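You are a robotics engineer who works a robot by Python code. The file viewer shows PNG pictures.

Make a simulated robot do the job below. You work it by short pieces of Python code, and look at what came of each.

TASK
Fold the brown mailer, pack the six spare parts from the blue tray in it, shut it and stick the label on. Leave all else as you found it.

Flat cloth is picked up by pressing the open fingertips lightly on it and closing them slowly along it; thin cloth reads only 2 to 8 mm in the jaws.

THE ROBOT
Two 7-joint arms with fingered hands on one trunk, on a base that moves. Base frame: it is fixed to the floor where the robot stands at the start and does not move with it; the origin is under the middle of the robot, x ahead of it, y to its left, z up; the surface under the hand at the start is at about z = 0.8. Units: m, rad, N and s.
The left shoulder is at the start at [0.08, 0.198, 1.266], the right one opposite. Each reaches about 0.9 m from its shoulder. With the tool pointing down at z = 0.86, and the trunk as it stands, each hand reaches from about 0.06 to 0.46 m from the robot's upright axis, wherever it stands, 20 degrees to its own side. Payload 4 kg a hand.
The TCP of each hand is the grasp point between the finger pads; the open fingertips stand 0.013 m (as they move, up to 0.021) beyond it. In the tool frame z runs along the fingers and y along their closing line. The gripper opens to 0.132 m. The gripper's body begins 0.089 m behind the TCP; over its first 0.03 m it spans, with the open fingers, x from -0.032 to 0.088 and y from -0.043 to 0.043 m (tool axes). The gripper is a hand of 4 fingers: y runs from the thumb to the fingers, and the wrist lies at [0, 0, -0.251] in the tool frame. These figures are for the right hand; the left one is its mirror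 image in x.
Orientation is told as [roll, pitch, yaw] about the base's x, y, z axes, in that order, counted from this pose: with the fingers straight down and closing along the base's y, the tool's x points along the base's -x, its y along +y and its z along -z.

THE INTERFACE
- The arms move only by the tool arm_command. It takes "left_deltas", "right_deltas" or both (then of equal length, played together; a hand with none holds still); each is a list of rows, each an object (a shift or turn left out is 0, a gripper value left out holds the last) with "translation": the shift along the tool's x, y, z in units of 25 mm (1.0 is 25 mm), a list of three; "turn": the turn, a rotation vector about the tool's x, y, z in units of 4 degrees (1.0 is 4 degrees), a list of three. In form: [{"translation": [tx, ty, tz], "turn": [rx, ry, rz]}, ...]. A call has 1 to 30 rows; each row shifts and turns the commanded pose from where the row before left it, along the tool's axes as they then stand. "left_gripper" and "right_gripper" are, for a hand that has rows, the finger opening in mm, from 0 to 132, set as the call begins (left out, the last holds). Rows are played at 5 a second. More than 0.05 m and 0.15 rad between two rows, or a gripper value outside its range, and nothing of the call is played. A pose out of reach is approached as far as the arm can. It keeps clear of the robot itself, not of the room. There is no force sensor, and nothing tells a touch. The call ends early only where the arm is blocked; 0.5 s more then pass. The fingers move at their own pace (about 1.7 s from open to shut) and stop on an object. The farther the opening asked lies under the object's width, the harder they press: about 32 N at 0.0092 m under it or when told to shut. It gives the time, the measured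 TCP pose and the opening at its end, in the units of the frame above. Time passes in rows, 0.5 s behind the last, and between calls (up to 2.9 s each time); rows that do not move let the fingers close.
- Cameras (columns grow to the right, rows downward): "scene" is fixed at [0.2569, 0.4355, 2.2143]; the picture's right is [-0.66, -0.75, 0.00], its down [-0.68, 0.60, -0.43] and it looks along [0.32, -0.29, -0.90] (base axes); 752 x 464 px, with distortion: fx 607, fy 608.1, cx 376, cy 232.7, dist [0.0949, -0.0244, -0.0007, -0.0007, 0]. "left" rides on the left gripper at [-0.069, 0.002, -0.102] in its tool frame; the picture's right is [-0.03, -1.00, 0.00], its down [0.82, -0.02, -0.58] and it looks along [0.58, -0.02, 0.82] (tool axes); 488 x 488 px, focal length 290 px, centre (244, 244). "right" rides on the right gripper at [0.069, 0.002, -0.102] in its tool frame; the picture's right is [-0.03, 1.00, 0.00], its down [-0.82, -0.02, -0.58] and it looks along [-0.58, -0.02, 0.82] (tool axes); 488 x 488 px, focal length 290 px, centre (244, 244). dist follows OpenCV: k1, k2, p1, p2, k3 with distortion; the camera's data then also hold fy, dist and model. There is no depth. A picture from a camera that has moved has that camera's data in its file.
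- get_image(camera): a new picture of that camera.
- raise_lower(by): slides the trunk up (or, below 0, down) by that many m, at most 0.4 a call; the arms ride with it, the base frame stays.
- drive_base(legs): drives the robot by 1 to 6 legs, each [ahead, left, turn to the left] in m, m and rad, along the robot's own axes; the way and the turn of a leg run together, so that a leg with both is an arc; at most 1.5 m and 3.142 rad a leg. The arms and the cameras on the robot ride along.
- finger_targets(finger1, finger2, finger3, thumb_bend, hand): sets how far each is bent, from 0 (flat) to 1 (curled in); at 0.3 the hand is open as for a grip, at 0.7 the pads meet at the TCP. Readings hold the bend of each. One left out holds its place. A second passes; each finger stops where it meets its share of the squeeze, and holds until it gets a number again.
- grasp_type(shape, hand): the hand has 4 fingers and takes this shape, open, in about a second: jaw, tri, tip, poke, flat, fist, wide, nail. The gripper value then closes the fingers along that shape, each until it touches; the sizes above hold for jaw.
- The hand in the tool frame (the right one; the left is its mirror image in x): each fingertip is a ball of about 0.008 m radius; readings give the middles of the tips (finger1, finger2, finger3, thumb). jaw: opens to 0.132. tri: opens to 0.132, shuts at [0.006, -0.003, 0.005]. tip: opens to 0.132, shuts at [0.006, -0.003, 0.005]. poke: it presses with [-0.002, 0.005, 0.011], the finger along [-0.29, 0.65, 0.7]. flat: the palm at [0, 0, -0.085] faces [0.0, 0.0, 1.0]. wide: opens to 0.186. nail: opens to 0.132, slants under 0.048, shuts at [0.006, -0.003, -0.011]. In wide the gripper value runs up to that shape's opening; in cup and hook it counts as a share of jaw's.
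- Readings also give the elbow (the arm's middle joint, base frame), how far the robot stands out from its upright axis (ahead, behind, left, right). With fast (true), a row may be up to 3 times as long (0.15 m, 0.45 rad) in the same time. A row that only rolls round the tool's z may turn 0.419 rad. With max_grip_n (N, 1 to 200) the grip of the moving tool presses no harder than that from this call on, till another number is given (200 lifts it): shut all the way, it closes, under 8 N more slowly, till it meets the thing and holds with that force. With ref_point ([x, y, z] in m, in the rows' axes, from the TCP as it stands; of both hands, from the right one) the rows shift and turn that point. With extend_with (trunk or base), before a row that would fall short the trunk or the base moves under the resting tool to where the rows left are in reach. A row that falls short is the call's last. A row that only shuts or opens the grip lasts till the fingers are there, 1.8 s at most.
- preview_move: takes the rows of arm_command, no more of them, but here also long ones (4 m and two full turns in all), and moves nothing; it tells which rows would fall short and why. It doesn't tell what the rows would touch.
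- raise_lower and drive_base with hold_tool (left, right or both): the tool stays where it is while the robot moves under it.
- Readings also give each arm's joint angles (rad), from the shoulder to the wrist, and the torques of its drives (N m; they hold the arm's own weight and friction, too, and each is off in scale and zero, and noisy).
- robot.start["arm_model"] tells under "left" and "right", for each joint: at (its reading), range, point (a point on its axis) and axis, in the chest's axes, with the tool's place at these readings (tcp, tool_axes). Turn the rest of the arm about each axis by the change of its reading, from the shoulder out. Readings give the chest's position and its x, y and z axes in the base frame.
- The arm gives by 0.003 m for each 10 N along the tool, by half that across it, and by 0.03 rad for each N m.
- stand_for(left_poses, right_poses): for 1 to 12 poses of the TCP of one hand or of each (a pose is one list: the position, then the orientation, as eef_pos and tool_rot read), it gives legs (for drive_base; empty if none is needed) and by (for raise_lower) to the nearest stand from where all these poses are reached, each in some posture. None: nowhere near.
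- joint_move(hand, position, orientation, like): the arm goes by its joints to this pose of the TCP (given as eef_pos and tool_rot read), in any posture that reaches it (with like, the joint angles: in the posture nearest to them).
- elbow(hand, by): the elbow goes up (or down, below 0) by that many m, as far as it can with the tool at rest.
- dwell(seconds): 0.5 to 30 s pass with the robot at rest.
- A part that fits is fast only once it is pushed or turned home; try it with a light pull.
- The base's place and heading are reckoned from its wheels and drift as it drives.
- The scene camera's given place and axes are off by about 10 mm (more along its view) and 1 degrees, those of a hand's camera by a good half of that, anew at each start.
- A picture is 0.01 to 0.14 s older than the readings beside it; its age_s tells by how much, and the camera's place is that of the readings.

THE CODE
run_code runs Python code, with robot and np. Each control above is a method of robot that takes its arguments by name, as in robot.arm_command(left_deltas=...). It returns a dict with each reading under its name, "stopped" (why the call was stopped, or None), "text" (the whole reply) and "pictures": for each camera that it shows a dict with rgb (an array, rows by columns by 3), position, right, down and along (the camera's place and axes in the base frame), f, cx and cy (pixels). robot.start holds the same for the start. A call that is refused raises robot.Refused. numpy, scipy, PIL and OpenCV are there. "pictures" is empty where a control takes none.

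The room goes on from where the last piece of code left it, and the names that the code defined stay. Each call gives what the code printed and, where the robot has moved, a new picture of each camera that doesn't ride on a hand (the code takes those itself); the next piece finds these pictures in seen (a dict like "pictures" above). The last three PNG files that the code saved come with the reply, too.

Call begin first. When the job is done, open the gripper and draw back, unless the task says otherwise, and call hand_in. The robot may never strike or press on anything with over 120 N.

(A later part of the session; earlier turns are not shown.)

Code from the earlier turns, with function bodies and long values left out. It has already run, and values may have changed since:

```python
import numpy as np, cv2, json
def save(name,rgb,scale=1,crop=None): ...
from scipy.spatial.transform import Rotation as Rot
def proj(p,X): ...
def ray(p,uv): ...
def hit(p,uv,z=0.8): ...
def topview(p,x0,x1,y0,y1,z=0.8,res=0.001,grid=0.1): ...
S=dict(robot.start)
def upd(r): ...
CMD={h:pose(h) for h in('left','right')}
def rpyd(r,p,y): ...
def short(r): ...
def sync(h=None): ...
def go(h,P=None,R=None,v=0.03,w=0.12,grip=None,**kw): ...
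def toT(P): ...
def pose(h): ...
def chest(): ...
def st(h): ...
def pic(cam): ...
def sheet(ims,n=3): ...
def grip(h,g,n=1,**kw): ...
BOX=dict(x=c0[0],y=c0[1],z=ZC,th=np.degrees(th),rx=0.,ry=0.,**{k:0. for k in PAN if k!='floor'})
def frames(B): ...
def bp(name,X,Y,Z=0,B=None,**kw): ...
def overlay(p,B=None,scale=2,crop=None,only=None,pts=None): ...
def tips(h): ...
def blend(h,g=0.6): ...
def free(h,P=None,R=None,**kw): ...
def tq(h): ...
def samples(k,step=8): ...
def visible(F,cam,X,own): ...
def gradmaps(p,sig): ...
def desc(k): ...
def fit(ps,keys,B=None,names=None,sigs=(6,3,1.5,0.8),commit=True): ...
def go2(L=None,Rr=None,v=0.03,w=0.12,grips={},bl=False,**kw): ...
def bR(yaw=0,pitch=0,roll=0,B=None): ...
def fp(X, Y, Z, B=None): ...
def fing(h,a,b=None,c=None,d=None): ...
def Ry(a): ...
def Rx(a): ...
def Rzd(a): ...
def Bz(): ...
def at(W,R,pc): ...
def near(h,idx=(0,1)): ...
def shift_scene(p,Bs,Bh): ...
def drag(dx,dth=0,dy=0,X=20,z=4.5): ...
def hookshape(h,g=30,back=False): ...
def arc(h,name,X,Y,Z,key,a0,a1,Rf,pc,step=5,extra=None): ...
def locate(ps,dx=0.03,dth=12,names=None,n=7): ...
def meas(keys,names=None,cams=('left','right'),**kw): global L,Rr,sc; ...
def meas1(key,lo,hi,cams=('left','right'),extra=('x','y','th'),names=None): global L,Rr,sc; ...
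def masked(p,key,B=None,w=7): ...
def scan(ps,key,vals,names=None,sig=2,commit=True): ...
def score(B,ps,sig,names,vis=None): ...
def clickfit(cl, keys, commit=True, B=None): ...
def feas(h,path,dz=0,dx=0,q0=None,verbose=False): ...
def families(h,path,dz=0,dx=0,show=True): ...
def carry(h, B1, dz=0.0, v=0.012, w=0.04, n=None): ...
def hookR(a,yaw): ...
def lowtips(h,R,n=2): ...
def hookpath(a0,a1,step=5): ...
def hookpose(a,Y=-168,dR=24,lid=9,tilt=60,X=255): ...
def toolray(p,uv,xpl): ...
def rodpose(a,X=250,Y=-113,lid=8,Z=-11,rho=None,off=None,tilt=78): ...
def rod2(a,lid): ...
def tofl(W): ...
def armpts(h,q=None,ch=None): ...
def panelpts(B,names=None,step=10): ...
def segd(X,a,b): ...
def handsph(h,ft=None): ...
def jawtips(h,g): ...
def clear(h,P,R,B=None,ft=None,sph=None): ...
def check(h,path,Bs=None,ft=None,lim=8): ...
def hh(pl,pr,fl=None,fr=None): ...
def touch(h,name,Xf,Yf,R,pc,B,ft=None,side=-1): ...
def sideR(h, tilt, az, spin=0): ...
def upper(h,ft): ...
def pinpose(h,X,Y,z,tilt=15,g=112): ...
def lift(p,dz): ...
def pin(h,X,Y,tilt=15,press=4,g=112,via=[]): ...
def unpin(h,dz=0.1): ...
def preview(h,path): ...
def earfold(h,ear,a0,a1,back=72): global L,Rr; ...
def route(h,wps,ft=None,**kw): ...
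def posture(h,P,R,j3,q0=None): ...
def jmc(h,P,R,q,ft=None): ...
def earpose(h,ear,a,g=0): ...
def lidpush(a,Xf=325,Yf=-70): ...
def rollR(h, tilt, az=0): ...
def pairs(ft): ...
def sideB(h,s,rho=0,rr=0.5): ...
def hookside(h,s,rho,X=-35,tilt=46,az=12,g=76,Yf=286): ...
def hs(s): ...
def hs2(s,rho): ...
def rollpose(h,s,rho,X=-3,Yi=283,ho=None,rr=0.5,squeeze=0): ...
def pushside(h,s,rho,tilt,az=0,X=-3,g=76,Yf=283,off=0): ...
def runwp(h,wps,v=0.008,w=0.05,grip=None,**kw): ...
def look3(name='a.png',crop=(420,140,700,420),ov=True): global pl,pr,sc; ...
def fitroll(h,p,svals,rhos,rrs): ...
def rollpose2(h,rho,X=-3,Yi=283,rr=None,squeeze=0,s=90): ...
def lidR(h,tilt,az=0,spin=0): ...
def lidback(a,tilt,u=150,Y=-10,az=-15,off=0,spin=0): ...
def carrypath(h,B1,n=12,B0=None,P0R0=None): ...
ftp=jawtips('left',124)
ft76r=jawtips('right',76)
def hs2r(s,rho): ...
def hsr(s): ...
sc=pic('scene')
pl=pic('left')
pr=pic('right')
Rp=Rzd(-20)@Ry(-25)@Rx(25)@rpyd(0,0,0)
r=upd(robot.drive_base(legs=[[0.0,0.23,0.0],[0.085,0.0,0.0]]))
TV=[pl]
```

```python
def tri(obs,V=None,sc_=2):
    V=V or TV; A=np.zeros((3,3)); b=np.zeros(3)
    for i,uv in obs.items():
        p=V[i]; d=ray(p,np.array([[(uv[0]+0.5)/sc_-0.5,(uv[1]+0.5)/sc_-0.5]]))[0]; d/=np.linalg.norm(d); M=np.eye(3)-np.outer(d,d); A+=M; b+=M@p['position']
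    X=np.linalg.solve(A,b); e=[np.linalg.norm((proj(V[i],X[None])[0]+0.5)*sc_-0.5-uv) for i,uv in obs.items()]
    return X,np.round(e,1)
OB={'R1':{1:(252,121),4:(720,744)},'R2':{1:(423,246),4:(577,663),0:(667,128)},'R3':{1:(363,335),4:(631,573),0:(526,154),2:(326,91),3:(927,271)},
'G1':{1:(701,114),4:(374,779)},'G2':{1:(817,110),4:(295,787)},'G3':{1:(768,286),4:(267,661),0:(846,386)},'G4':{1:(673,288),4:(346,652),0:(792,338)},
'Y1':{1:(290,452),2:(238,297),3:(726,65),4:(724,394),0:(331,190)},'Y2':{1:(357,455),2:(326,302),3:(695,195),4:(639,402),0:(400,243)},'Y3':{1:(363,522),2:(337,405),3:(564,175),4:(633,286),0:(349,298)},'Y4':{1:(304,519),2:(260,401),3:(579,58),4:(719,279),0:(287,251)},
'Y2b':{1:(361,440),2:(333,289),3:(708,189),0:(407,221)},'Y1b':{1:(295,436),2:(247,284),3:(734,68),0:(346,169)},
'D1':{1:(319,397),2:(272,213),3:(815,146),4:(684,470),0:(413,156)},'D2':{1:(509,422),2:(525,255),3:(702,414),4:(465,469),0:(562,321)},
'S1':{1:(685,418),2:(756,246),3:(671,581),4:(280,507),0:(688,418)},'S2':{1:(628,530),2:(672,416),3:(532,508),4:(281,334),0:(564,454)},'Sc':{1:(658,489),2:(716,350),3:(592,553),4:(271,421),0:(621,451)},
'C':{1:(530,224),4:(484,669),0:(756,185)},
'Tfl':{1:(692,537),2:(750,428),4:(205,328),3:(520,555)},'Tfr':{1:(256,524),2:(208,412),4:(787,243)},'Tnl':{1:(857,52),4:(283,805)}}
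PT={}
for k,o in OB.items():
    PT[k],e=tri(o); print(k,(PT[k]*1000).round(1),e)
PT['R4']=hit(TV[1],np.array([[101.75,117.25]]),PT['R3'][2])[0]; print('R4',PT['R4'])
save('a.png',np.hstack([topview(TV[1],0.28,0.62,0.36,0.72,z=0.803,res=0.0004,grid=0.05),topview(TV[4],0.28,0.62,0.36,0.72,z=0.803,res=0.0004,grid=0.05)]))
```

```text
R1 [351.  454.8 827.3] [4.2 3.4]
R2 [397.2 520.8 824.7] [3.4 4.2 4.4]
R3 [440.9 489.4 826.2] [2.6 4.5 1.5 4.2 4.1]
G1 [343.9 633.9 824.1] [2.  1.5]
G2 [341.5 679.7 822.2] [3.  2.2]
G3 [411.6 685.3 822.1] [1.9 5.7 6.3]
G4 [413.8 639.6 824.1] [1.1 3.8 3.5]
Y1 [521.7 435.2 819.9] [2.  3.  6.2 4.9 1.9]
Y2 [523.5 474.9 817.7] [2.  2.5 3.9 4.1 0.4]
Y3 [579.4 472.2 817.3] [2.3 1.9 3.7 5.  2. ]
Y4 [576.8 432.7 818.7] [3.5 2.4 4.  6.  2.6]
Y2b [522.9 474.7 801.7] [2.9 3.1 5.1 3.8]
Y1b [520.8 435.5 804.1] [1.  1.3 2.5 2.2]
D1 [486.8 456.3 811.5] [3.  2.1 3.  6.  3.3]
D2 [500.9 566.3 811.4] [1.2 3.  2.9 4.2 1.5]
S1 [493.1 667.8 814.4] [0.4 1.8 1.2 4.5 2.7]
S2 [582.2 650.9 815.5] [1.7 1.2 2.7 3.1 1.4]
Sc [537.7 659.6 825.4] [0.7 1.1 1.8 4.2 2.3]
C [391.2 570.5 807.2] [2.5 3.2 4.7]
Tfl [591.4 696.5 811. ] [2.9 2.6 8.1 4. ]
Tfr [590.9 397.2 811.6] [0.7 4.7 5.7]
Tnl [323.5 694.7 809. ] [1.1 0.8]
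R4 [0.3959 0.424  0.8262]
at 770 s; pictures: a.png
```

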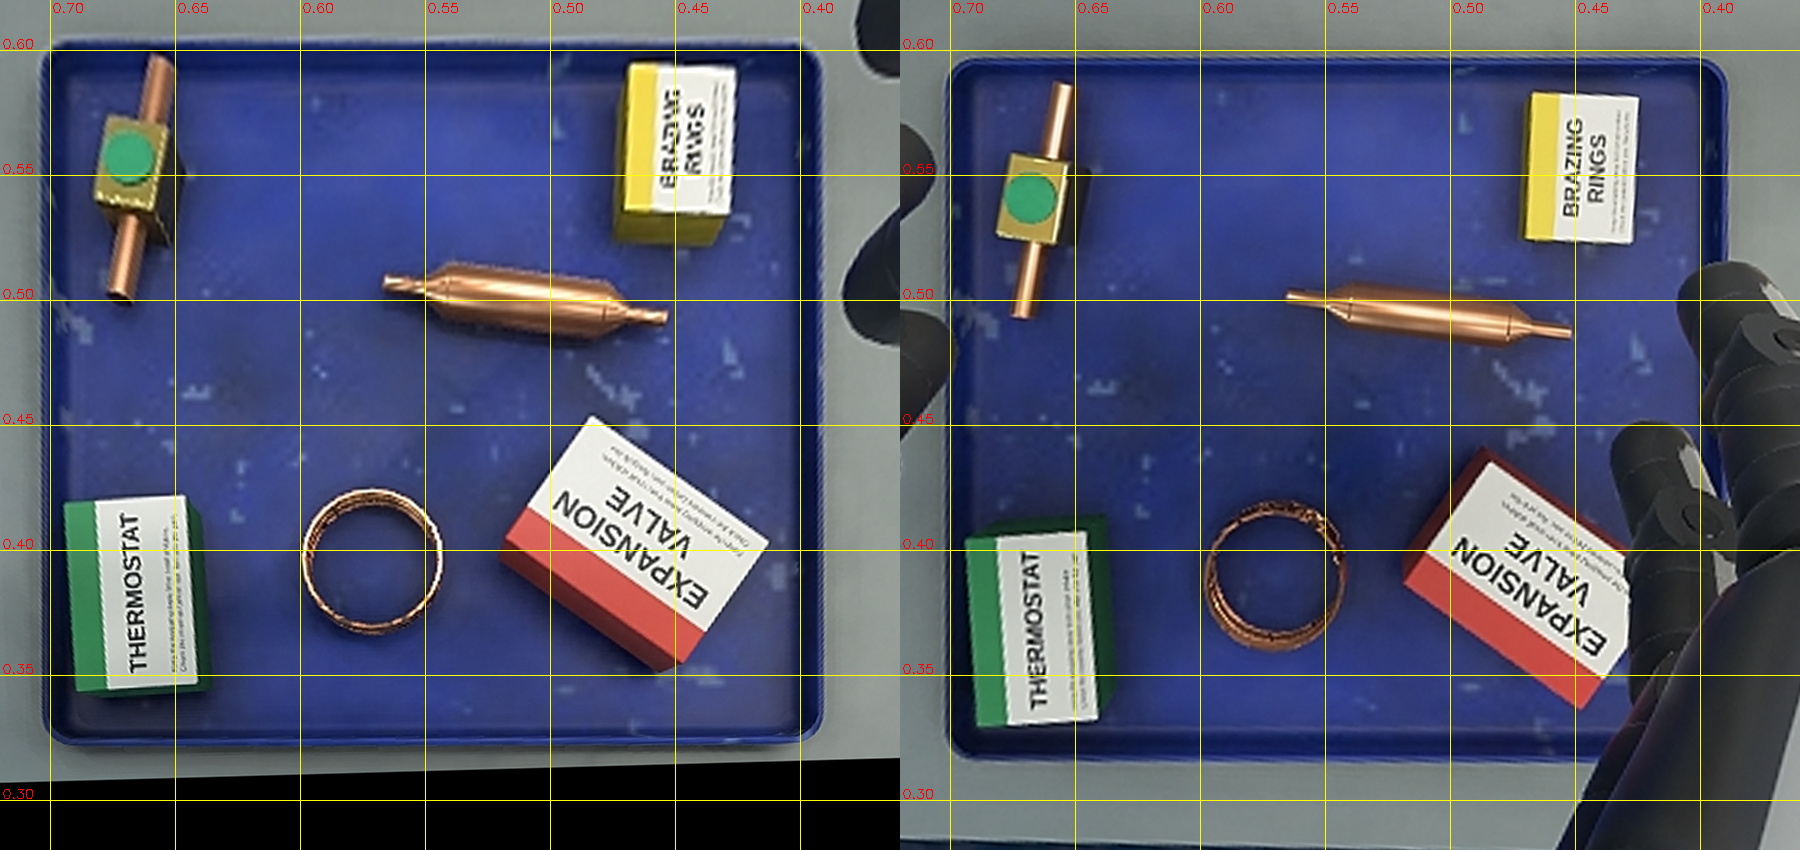

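```python
PARTS={'red':dict(c=(0.3962,0.4722),ang=55.2,L=80,W=54,H=24),'green':dict(c=(0.3777,0.6596),ang=4.7,L=70,W=46,H=21),'yellow':dict(c=(0.5504,0.4538),ang=-2.7,L=56,W=40,H=16),
'drier':dict(c=(0.4939,0.5113),ang=82.7,L=111,W=22,H=22),'sight':dict(c=(0.5377,0.6594),ang=-10.7,L=91,W=22,H=23),'coil':dict(c=(0.3912,0.5705),ang=0,L=54,W=54,H=11)}
def span(g):
    sp,lab=handsph('left',jawtips('left',g)); m=sp[:,2]>-0.082; return (np.abs(sp[m,1])+sp[m,3]).max()*1000
print([(g,round(span(g))) for g in (30,40,50,64,76)])
def rects(n,X,Y,o):
    p=PARTS[n]; L,W=p['L']/2,p['W']/2
    body={'drier':[(0,0,40,11),(0,0,55.5,3.5)],'sight':[(0,0,17,11),(0,0,45.5,5)]}.get(n,[(0,0,L,W)])
    w=22 if n=='coil' else W
    fin=[(a,s*(w+12),9.5,12) for a in(-18,18) for s in(-1,1)]
    f=lambda r:(X+r[0],Y+r[1],r[2],r[3]) if o==0 else (X+r[1],Y+r[0],r[3],r[2])
    return [f(r) for r in body],[f(r) for r in fin],w
def rd(a,b):
    dx=abs(a[0]-b[0])-a[2]-b[2]; dy=abs(a[1]-b[1])-a[3]-b[3]
    return max(dx,dy) if (dx<0 or dy<0) else np.hypot(dx,dy)
SP={n:span(2*(22 if n=='coil' else p['W']/2)+10) for n,p in PARTS.items()}
def margin(order,pos):
    ms=[]; placed=[]
    for n in order:
        X,Y,o=pos[n]; b,f,w=rects(n,X,Y,o)
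        for r in b: ms+=[r[0]-r[2]+60,90-r[0]-r[2],113-abs(r[1])-r[3]]
        ms+=[127-abs(Y)-SP[n],90-abs(X)-30] if o==0 else [90-abs(X)-SP[n],127-abs(Y)-30]
        for q in placed:
            for r in b+f: ms.append(rd(r,q))
        placed+=b
    ms=np.array(ms); return ms.min(),-np.log(np.exp(-ms/1.5).sum())*1.5
import random,time,math
best=[];t0_=time.time()
while time.time()-t0_<50:
    order=list(PARTS); random.shuffle(order)
    pos={n:[random.uniform(-30,45),random.uniform(-60,60),random.randint(0,1)] for n in PARTS}; cur=margin(order,pos)[1]
    for it in range(5000):
        T_=4*(1-it/5000)**2+0.02; o2=order[:]; p2={k:v[:] for k,v in pos.items()}; n=random.choice(order); u=random.random()
        if u<0.08: p2[n][2]^=1
        elif u<0.16: o2.remove(n); o2.insert(random.randint(0,5),n)
        elif u<0.22: m=random.choice(order); p2[n][:2],p2[m][:2]=pos[m][:2],pos[n][:2]
        else: s_=random.choice([1,3,10,30]); p2[n][0]+=random.gauss(0,s_); p2[n][1]+=random.gauss(0,s_)
        c=margin(o2,p2)[1]
        if c>cur or random.random()<math.exp((c-cur)/T_): order,pos,cur=o2,p2,c
    best.append((margin(order,pos)[0],order,pos))
best.sort(key=lambda b:-b[0]); print(len(best))
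for b in best[:5]: print(round(b[0],1),[(n,round(b[2][n][0]),round(b[2][n][1]),b[2][n][2]) for n in b[1]])
```

```text
[(30, 54), (40, 56), (50, 60), (64, 63), (76, 64)]
46
2.2 [('yellow', -29, 16, 0), ('green', -21, 75, 1), ('sight', -33, -57, 1), ('red', 46, 56, 0), ('coil', 26, -84, 1), ('drier', 31, -18, 0)]
1.1 [('yellow', -27, 78, 1), ('green', -4, -74, 1), ('sight', -35, -2, 1), ('red', 39, 62, 0), ('drier', 33, -2, 0), ('coil', 53, -65, 0)]
0.9 [('yellow', -28, -9, 0), ('red', -23, -71, 1), ('green', -27, 74, 1), ('coil', 50, -52, 0), ('sight', 43, 72, 0), ('drier', 31, 23, 0)]
0.8 [('green', -21, 30, 0), ('coil', -15, 84, 1), ('sight', 44, 0, 0), ('drier', -20, -53, 1), ('yellow', 55, 58, 0), ('red', 42, -63, 0)]
0.8 [('red', -17, 12, 0), ('green', -5, 76, 1), ('sight', -35, -64, 1), ('yellow', 56, 66, 0), ('drier', 33, -67, 0), ('coil', 55, -4, 0)]
at 770 s; pictures: none, as the robot has not moved
```

```python
best5=[];t0_=time.time(); N5=[n for n in PARTS if n!='coil']
while time.time()-t0_<35:
    order=list(N5); random.shuffle(order)
    pos={n:[random.uniform(-30,45),random.uniform(-60,60),random.randint(0,1)] for n in N5}; cur=margin(order,pos)[1]
    for it in range(5000):
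        T_=4*(1-it/5000)**2+0.02; o2=order[:]; p2={k:v[:] for k,v in pos.items()}; n=random.choice(order); u=random.random()
        if u<0.08: p2[n][2]^=1
        elif u<0.16: o2.remove(n); o2.insert(random.randint(0,4),n)
        elif u<0.22: m=random.choice(order); p2[n][:2],p2[m][:2]=pos[m][:2],pos[n][:2]
        else: s_=random.choice([1,3,10,30]); p2[n][0]+=random.gauss(0,s_); p2[n][1]+=random.gauss(0,s_)
        c=margin(o2,p2)[1]
        if c>cur or random.random()<math.exp((c-cur)/T_): order,pos,cur=o2,p2,c
    best5.append((margin(order,pos)[0],order,pos))
best5.sort(key=lambda b:-b[0])
for b in best5[:5]: print(round(b[0],1),[(n,round(b[2][n][0]),round(b[2][n][1]),b[2][n][2]) for n in b[1]])
def drawlay(order,pos):
    im=np.full((400,560,3),255,np.uint8); f=lambda X,Y:(int(280-2*Y),int(200-2*X))
    cv2.rectangle(im,f(90,127),f(-90,-127),(0,0,0),1)
    for i,n in enumerate(order):
        b,fi,w=rects(n,*pos[n])
        for r in b: cv2.rectangle(im,f(r[0]+r[2],r[1]+r[3]),f(r[0]-r[2],r[1]-r[3]),(200,0,0),2)
        for r in fi: cv2.rectangle(im,f(r[0]+r[2],r[1]+r[3]),f(r[0]-r[2],r[1]-r[3]),(0,150,255),1)
        cv2.putText(im,'%d %s'%(i,n),f(pos[n][0],pos[n][1]+18),0,0.5,(0,0,0),1)
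    return im
save('a.png',sheet([drawlay(*b[1:]) for b in best[:3]+best5[:3]],3))
```

```text
4.2 [('sight', -28, 58, 1), ('yellow', 51, 62, 0), ('drier', 25, 2, 0), ('red', -20, -62, 1), ('green', 48, -61, 0)]
3.7 [('sight', 36, -11, 0), ('green', -24, 58, 1), ('yellow', 27, -77, 1), ('drier', -32, -50, 1), ('red', 45, 58, 0)]
3.6 [('drier', -32, 32, 1), ('green', -23, -67, 1), ('sight', 35, 19, 0), ('red', 45, -51, 0), ('yellow', 27, 74, 1)]
3.5 [('sight', -32, 62, 1), ('green', -23, -69, 1), ('drier', 27, 8, 0), ('red', 45, -59, 0), ('yellow', 26, 78, 1)]
3.4 [('drier', -33, -51, 1), ('red', -21, 63, 1), ('green', 48, 55, 0), ('sight', 35, -62, 0), ('yellow', 27, -14, 1)]
at 770 s; pictures: a.png
```

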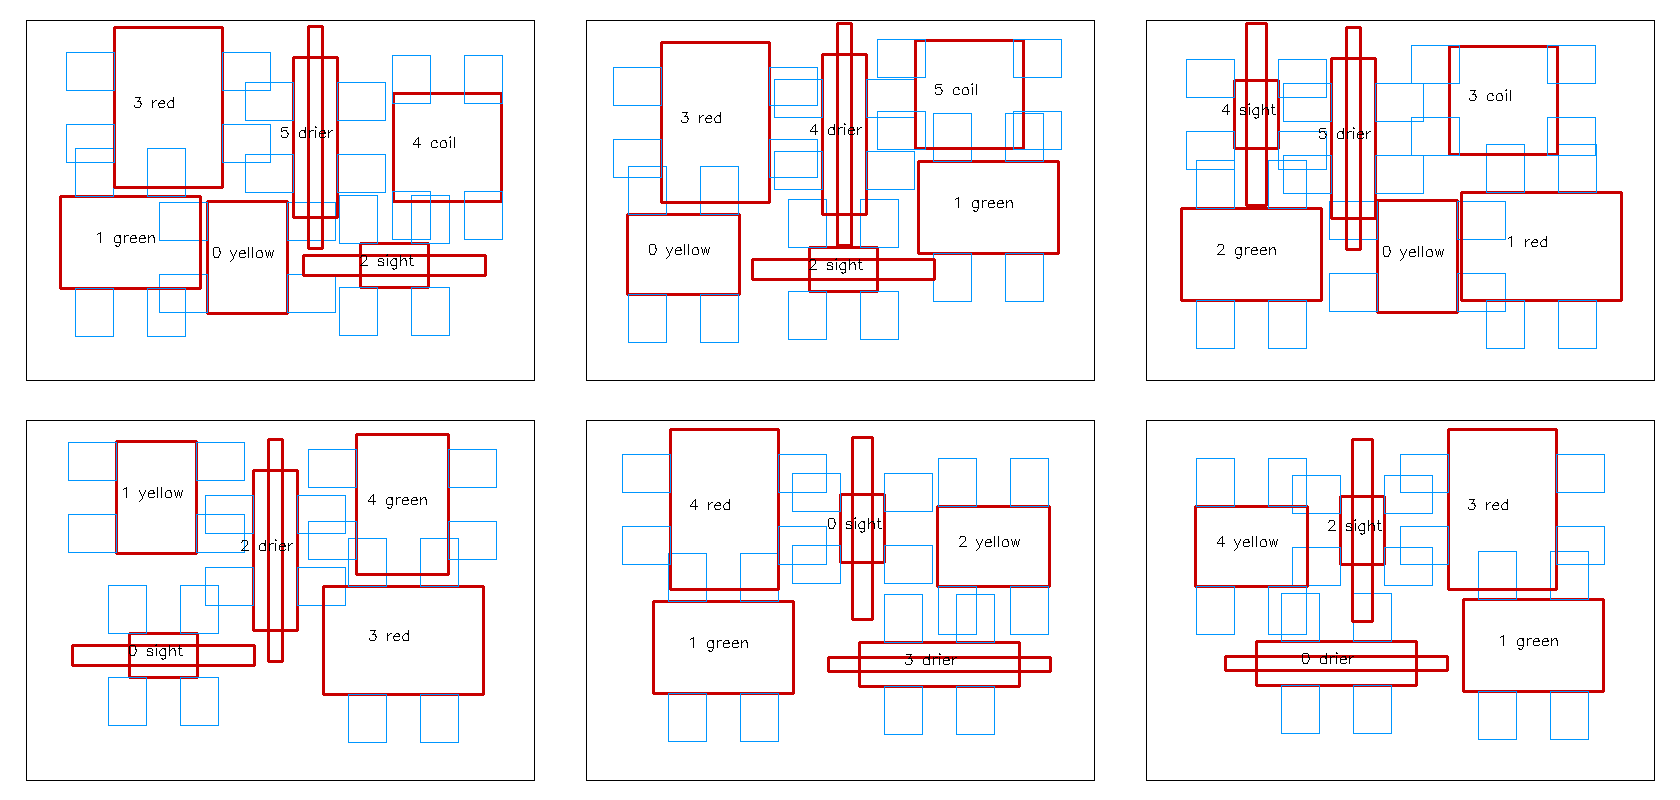

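```python
LAY={'yellow':(-29,16,-180),'green':(-21,75,-90),'sight':(-33,-57,-90),'red':(45,56,-180),'coil':(26,-83,-90),'drier':(30,-18,-180)}
ok=route('left',[(np.array([0.44,0.40,0.99]),Ry(-15)@rpyd(0,0,-70)),(np.array([0.40,0.12,0.97]),Ry(-5)@rpyd(0,0,-90))],ftp,grip=100)
p1=pic('left')
ok=route('left',[(np.array([0.39,0.10,0.97]),Ry(-5)@rpyd(0,0,-180))],ftp)
p2=pic('left'); pr=pic('right')
fit([p1,p2],['x','y','th'],sigs=(3,1.5,0.8)); fit([p1,p2],['x','y','th','front','back','lid','dL'],sigs=(1.2,0.8),commit=False)
save('a.png',np.hstack([overlay(p1),overlay(p2)]))
```

```text
clearance left 19 {}
left P=[0.3997 0.1217 0.971 ] rpy=[  4.8  -0.1 -90. ] grip=0.0974 err [-0.3  1.7  1. ] [-0.66  0.13  1.35  0.42  0.8  -2.31  1.5 ]
  clearance left 14 {}
left P=[0.3919 0.0986 0.9683] rpy=[ -0.2   4.9 179.8] grip=0.0974 err [ 1.9 -1.4 -1.7] [-0.71  0.2   1.14  0.64  0.9  -2.47  0.08]
fit {'x': 0.4191, 'y': 0.0939, 'th': -0.7} 143.2
fit {'x': 0.4196, 'y': 0.094, 'th': -0.7, 'front': 87.7, 'back': 87.8, 'lid': -26.6, 'dL': 0.8} 157.9
at 778 s; pictures: scene, a.png
```

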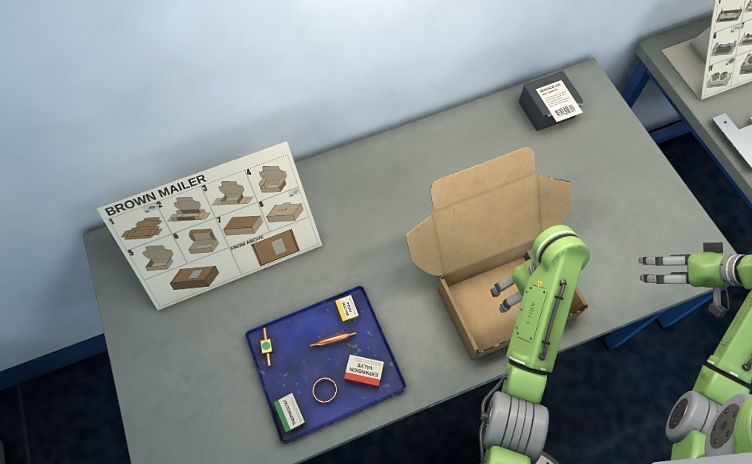

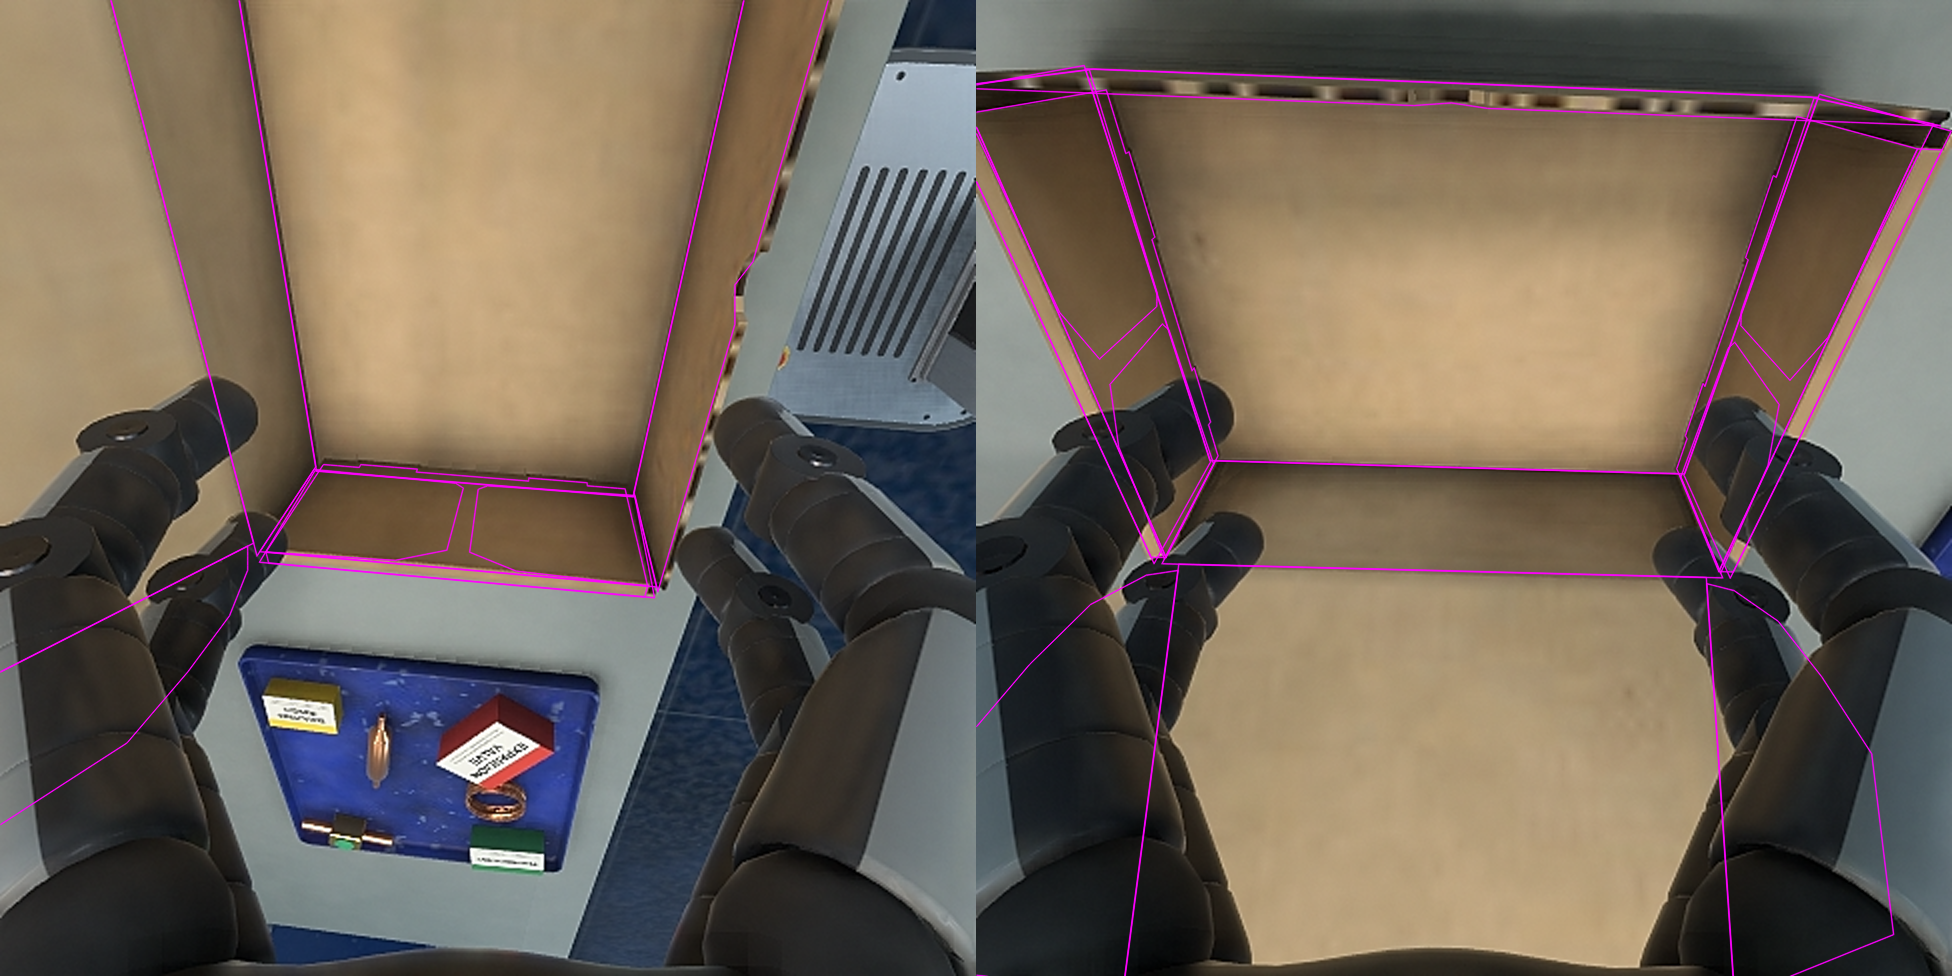

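```python
BOX.update(front=88,back=88)
ZT=0.802
def partlines(n,c=None,ang=None,z0=ZT):
    p=PARTS[n]; c=p['c'] if c is None else c; ang=p['ang'] if ang is None else ang; L,W,H=p['L']/2000,p['W']/2000,p['H']/1000; Rq=Rzd(ang); o=np.r_[c[:2],z0]
    if n=='coil': a=np.linspace(0,2*np.pi,33); ls=[np.c_[L*np.cos(a),L*np.sin(a),a*0+z] for z in(0.001,H)]
    elif n=='drier': ls=[np.array([[-L,0,H/2-0.001],[L,0,H/2-0.001]])]+[np.array([[-0.035,s*W,H/2],[0.035,s*W,H/2]]) for s in(-1,1)]
    else:
        l=0.0165 if n=='sight' else L; ls=[np.array([[-l,-W,H],[l,-W,H],[l,W,H],[-l,W,H],[-l,-W,H]])]
        if n=='sight': ls.append(np.array([[-L,0,0.013],[L,0,0.013]]))
    return [l@Rq.T+o for l in ls]
def drawp(p,ls,scale=2,im=None,col=(0,255,0)):
    im=cv2.resize(p['rgb'],None,fx=scale,fy=scale,interpolation=cv2.INTER_CUBIC) if im is None else im
    for l in ls:
        uv=(proj(p,l)+0.5)*scale-0.5; cv2.polylines(im,[np.round(uv*16).astype(np.int32)],False,col,1,cv2.LINE_AA,4)
    return im
def gpose(n,psi,zb,dz=0): return np.r_[PARTS[n]['c'],zb+0.005+dz],rpyd(0,0,psi)
def hover(n,psi,zb,g,via=[]):
    ok=route('left',via+[gpose(n,psi,zb,0.11),gpose(n,psi,zb,0.035)],jawtips('left',g),grip=g)
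    p=pic('left'); t=tips('left'); t[:,2]=zb
    ls=sum([partlines(k) for k in PARTS if k not in DONE],[])+[t[i]+0.008*np.c_[np.cos(np.linspace(0,6.3,17)),np.sin(np.linspace(0,6.3,17)),np.zeros(17)] for i in range(4)]
    save('a.png',drawp(p,ls)); return p
DONE=[]
p=hover('yellow',-182.7,0.8125,56,via=[(np.array([0.42,0.38,0.97]),rpyd(0,0,-180))])
```

```text
clearance left 19 {}
left P=[0.5497 0.4526 0.8542] rpy=[ -0.2  -0.2 177.7] grip=0.0557 err [-0.7 -1.2  1.7] [ 0.05  0.54  0.56  0.55  0.67 -2.02 -0.99]
at 782 s; pictures: scene, a.png
```

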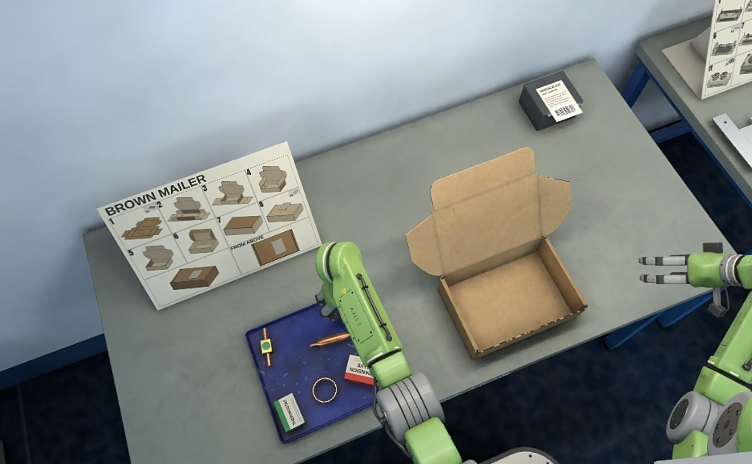

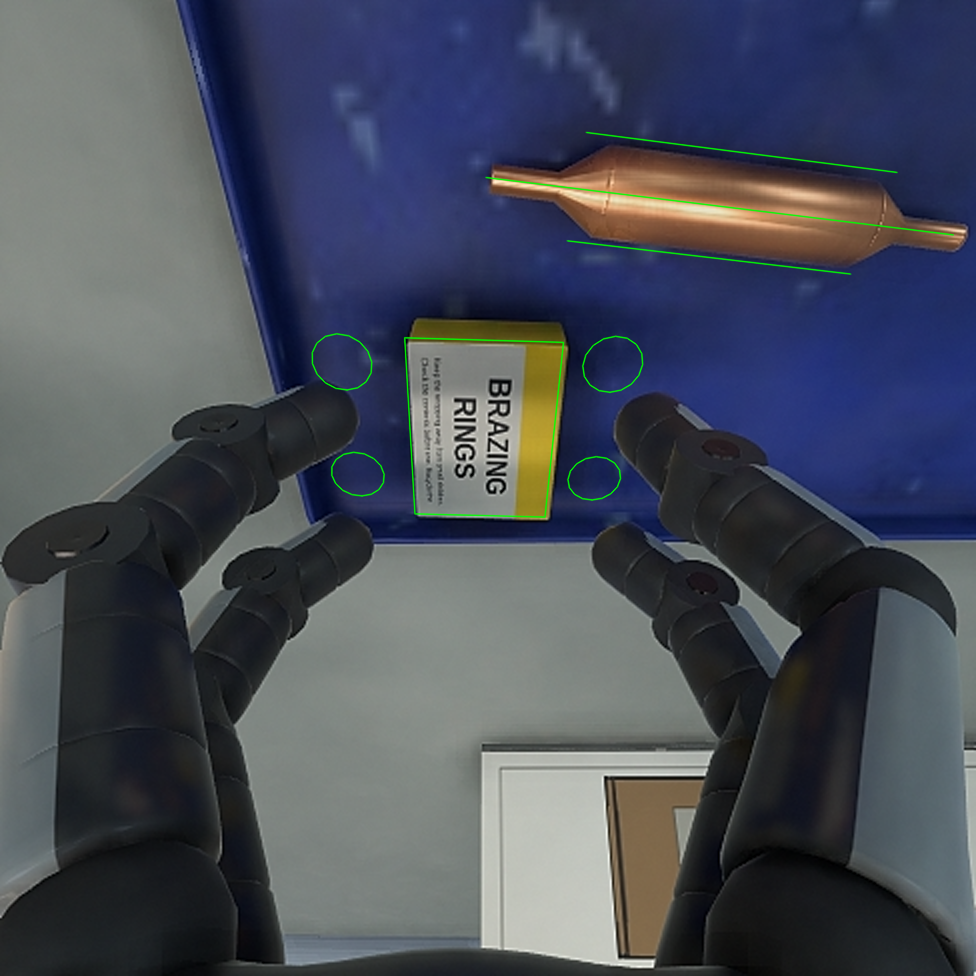

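```python
PARTS['drier'].update(W=19,H=19)
HOLD={}
def pick(n,psi,zb,F=12,rows=7):
    P,R=gpose(n,psi,zb); t0=tq('left')
    go('left',P+[0,0,0.008],R,v=0.012); go('left',P,R,v=0.004); print('dtq',tq('left')-t0)
    grip('left',0,rows,max_grip_n=F); print('grip',S['left_grip_width'],np.array(S['left_fingertips']).round(4).tolist())
    HOLD.update(n=n,z=pose('left')[0][2]-ZT)
    go('left',P+[0,0,0.02],R,v=0.007); free('left',np.r_[P[:2],0.94],R,v=0.025)
    p=pic('left'); Pn=pose('left')[0]
    save('a.png',drawp(p,partlines(n,c=Pn[:2],z0=Pn[2]-HOLD['z']))); return p
p=pick('yellow',-182.7,0.8125)
```

```text
left P=[0.5496 0.455  0.8247] rpy=[  0.1   0.2 177.2] grip=0.0557 err [-0.8  1.2 -0.8]
left P=[0.5494 0.4555 0.819 ] rpy=[  0.1   0.3 177.2] grip=0.0559 err [-1.   1.7  1.5]
dtq [-0.41 -1.23 -1.8  -1.04 -0.09  0.23 -0.08]
grip 0.036 [[-0.0184, 0.0262, 0.0048], [0.0171, 0.0252, 0.0046], [0.0173, -0.0247, 0.0042], [-0.017, -0.0235, 0.0057]]
left P=[0.5494 0.4549 0.8361] rpy=[  0.1   0.3 177.2] grip=0.0359 err [-1.   1.1 -1.4]
left P=[0.5498 0.4542 0.9396] rpy=[  0.1   0.3 177.2] grip=0.0359 err [-0.6  0.4 -0.4]
at 789 s; pictures: scene, a.png
```

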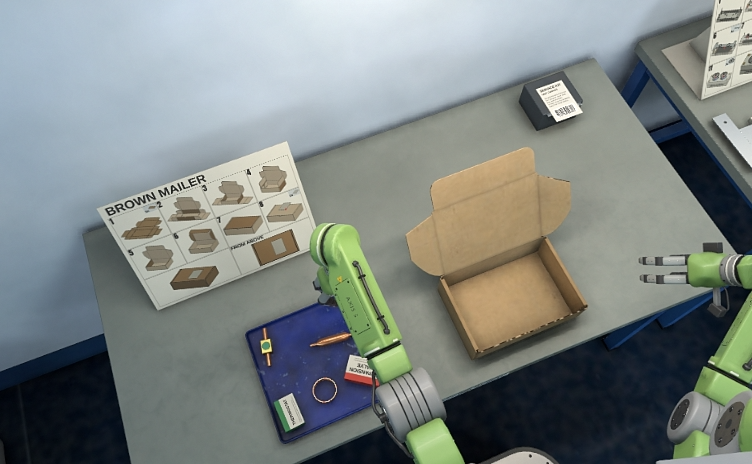

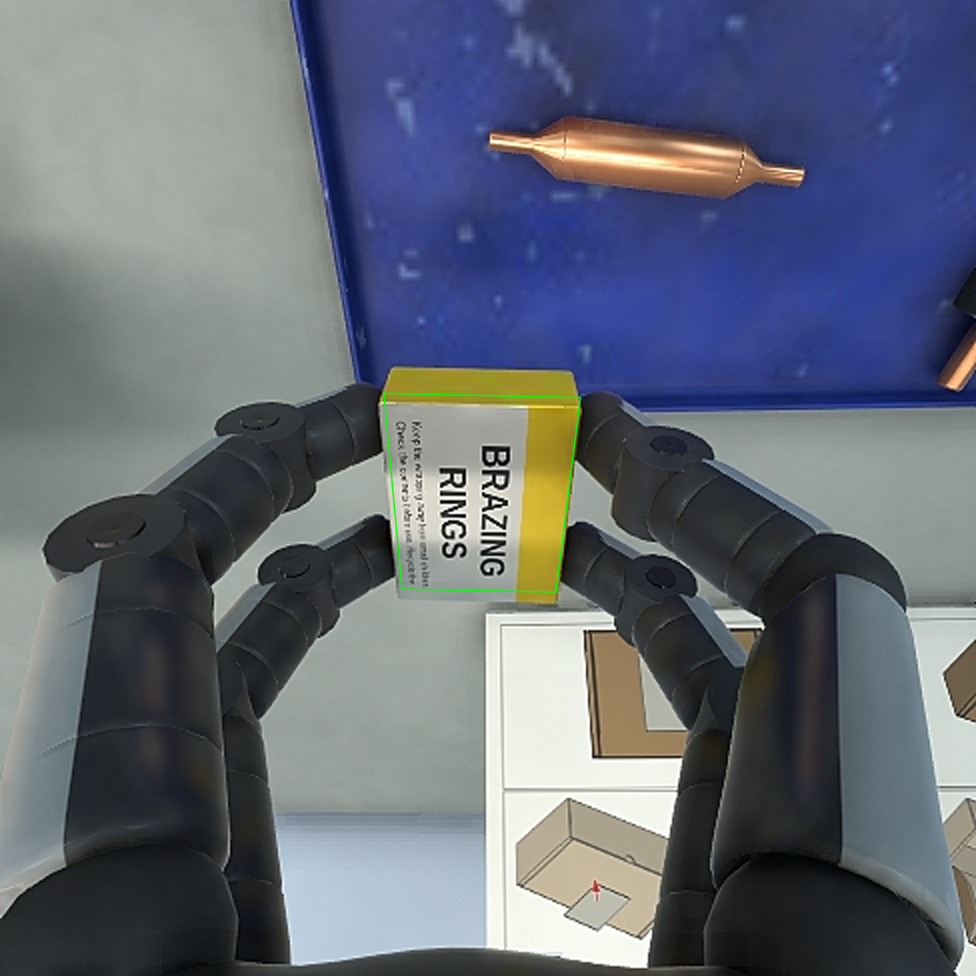

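```python
def place(n,via=None,dz=0.0,off=(0,0),extra=10):
    X,Y,psi=LAY[n]; R=Bz()@rpyd(0,0,psi); P=fp(X+off[0],Y+off[1],0)+[0,0,HOLD['z']+dz]
    ft=np.array(S['left_fingertips']); P0,R0=CMD['left']
    Rm=R0@Rot.from_rotvec(0.4*Rot.from_matrix(R0.T@R).as_rotvec()).as_matrix()
    wps=(via if via is not None else [(np.array([0.41,0.36,0.945]),Rm)])+[(np.r_[P[:2],0.94],R),(P+[0,0,0.035],R)]
    if not route('left',wps,ft,v=0.025,w=0.1,lim=4): return False
    p=pic('left'); save('b.png',overlay(p))
    t0=tq('left'); go('left',P+[0,0,0.008],R,v=0.01); go('left',P,R,v=0.004); print('dtq',tq('left')-t0)
    g=(44 if n=='coil' else PARTS[n]['W'])+extra
    grip('left',g,4); go('left',P+[0,0,0.03],R,v=0.01); free('left',np.r_[P[:2],0.93],R,v=0.025)
    DONE.append(n); p=pic('left'); save('a.png',p['rgb'],2); return True
place('yellow')
```

```text
clearance left 22 {}
left P=[0.3885 0.1118 0.8528] rpy=[  0.3  -0.1 179.3] grip=0.0359 err [-1.7  1.5 -0.4] [-0.66  0.18  1.    0.49  0.69 -2.05 -0.23]
left P=[0.3888 0.1095 0.8278] rpy=[ -0.2   0.1 179.2] grip=0.0359 err [-1.4 -0.7  1.6]
left P=[0.3904 0.11   0.8194] rpy=[ -0.2   0.1 179.2] grip=0.0361 err [ 0.2 -0.3  1.2]
dtq [-0.53  0.55  0.2  -0.51  0.01 -0.16  0.  ]
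left P=[0.3887 0.1101 0.8484] rpy=[ -0.2   0.2 179.2] grip=0.0499 err [-1.5 -0.1  0.2]
left P=[0.3886 0.1086 0.9308] rpy=[ -0.2   0.1 179.2] grip=0.0499 err [-1.6 -1.6  0.8]
at 800 s; pictures: scene, b.png, a.png
```

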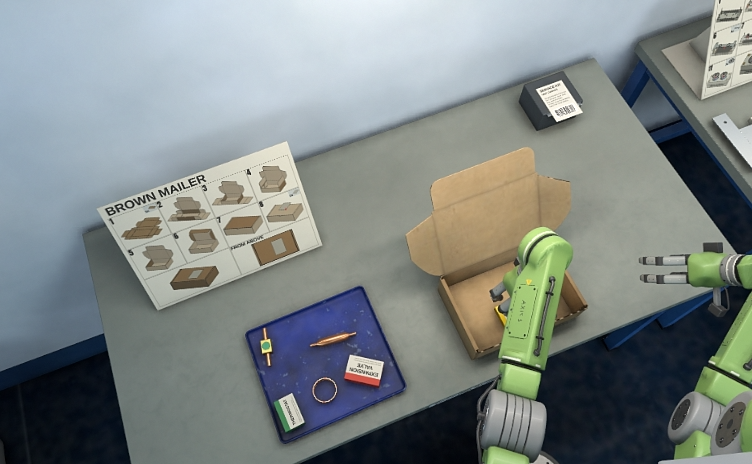

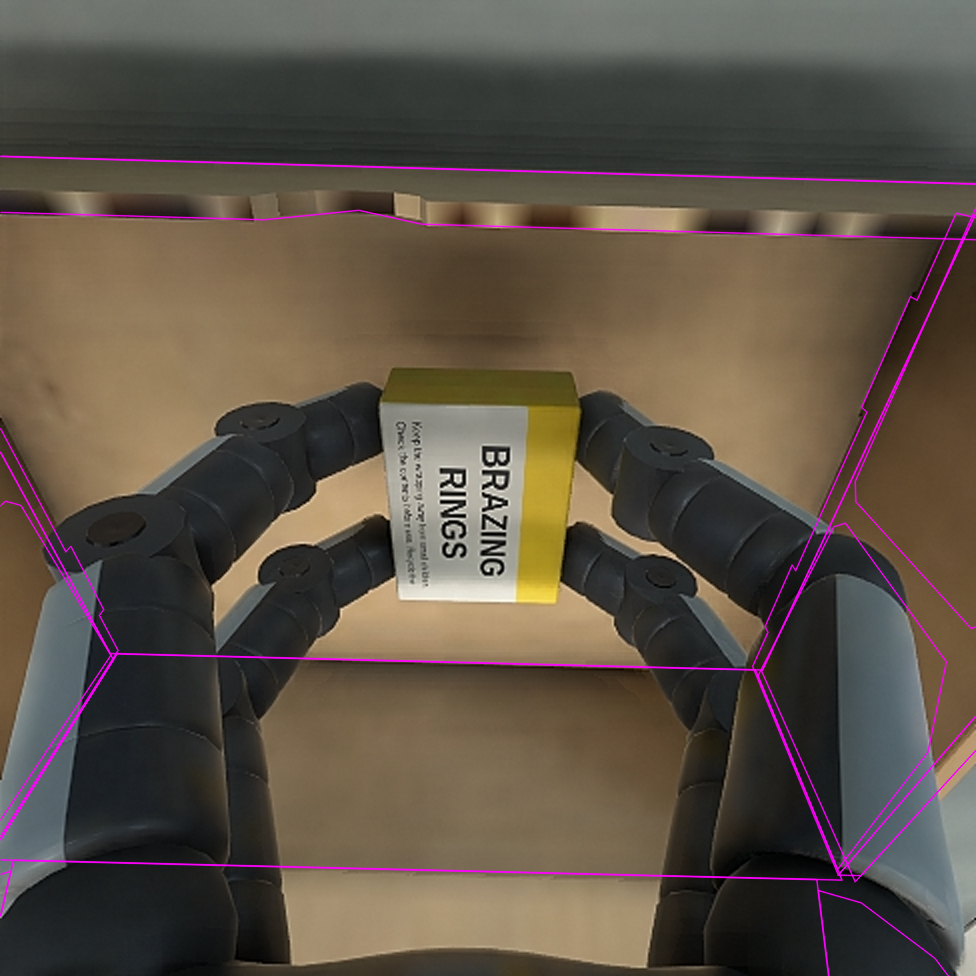

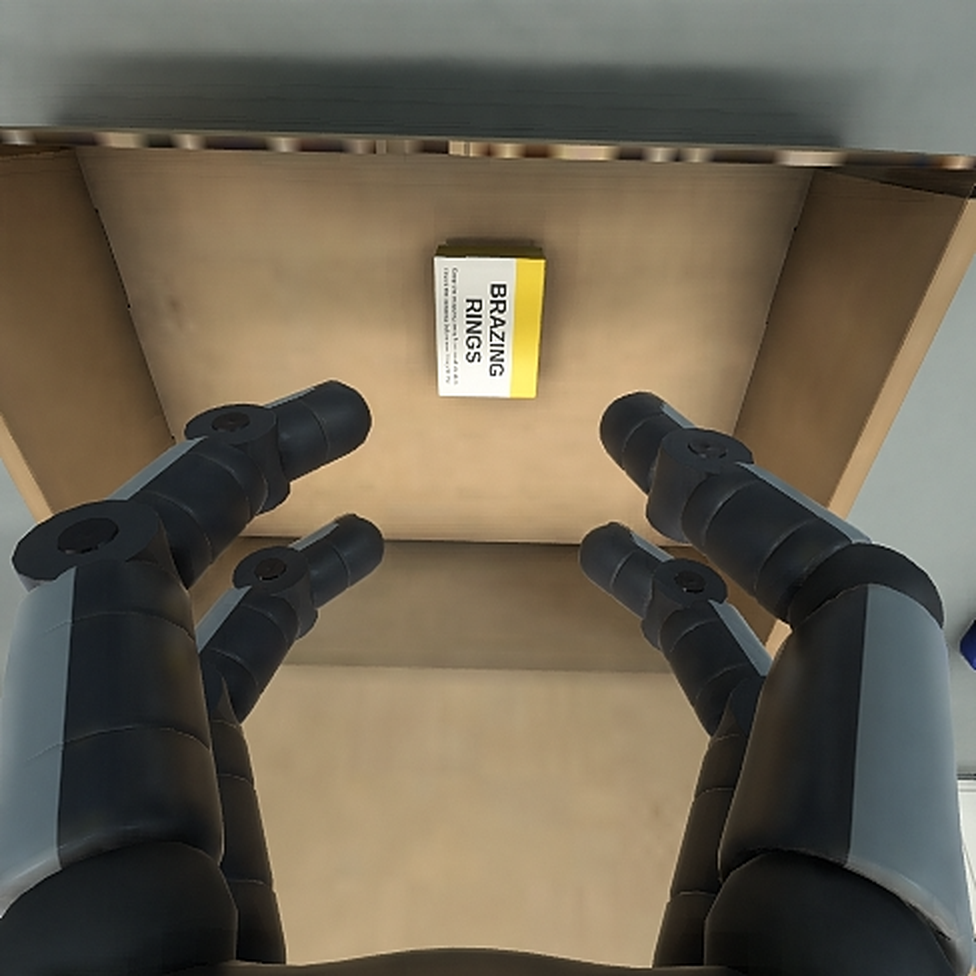

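```python
p=hover('sight',-190.7,0.817,33,via=[(np.array([0.42,0.38,0.95]),rpyd(0,0,-180))])
```

```text
clearance left 24 {}
left P=[0.5377 0.661  0.855 ] rpy=[  0.2  -0.1 169.5] grip=0.0326 err [-0.   1.6 -2. ] [ 0.41  0.83  0.3   0.39  0.59 -1.85 -1.57]
at 805 s; pictures: scene, a.png
```

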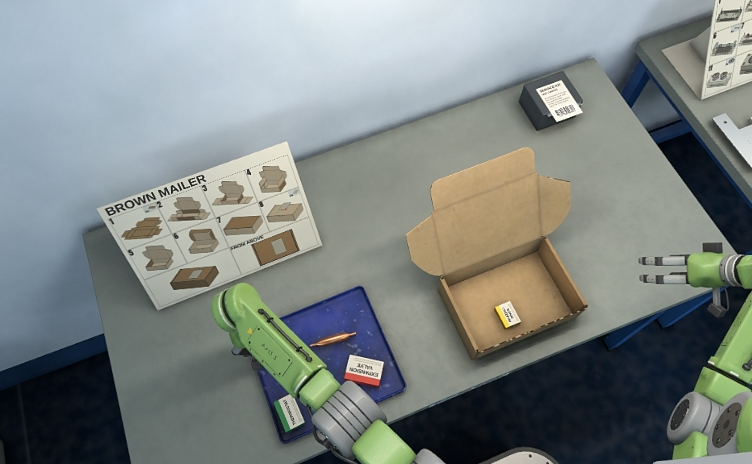

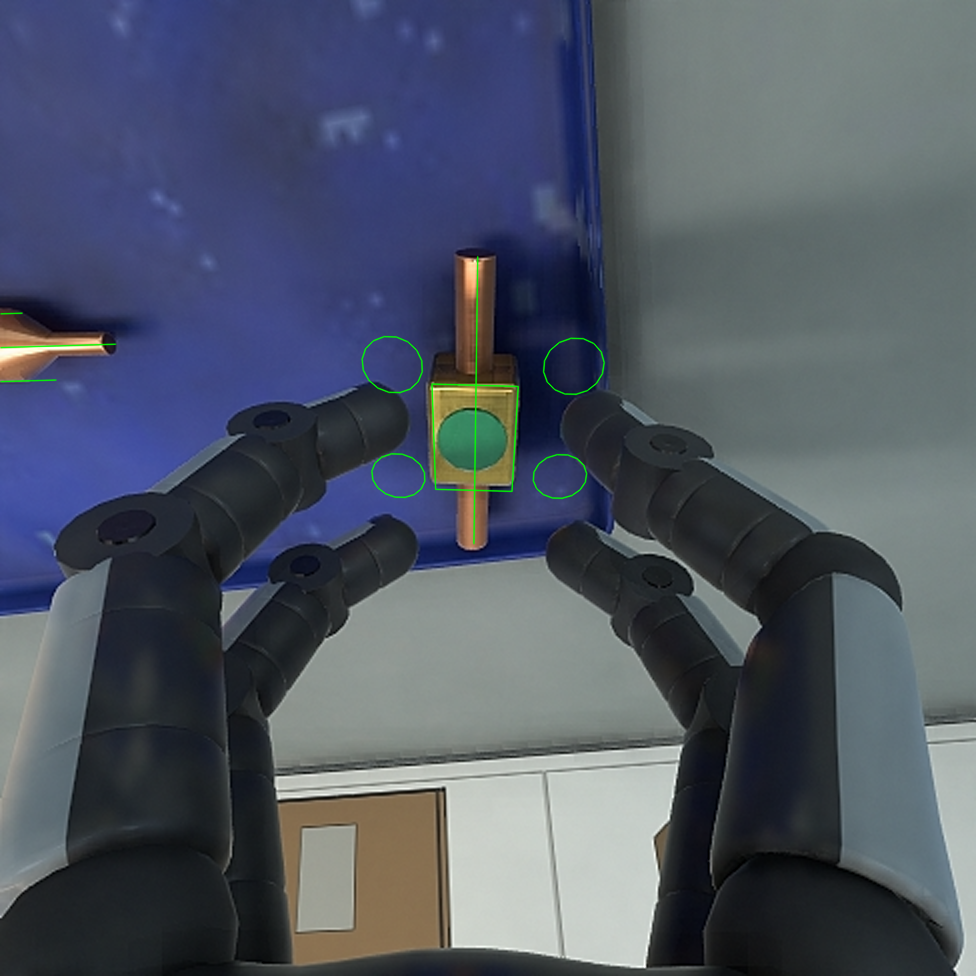

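```python
PARTS['sight']['c']=(0.5375,0.6588)
p=pick('sight',-190.7,0.816,F=14)
```

```text
left P=[0.5362 0.6606 0.8296] rpy=[ -0.2  -0.1 169.1] grip=0.0326 err [-1.3  1.8  0.6]
left P=[0.5363 0.6595 0.8242] rpy=[ -0.3  -0.2 169.1] grip=0.0328 err [-1.2  0.7  3.2]
dtq [ 0.87 -0.27 -0.2  -0.17 -0.28 -0.15  0.03]
grip 0.0178 [[-0.0189, 0.0152, 0.0039], [0.0179, 0.0151, 0.0038], [0.0183, -0.0135, 0.0043], [-0.0187, -0.0129, 0.0032]]
left P=[0.5387 0.6587 0.8419] rpy=[ -0.2  -0.1 169.1] grip=0.0182 err [ 1.2 -0.1  0.9]
left P=[0.537  0.6564 0.9417] rpy=[ -0.2  -0.1 169.1] grip=0.0182 err [-0.5 -2.4  1.7]
at 813 s; pictures: scene, a.png
```

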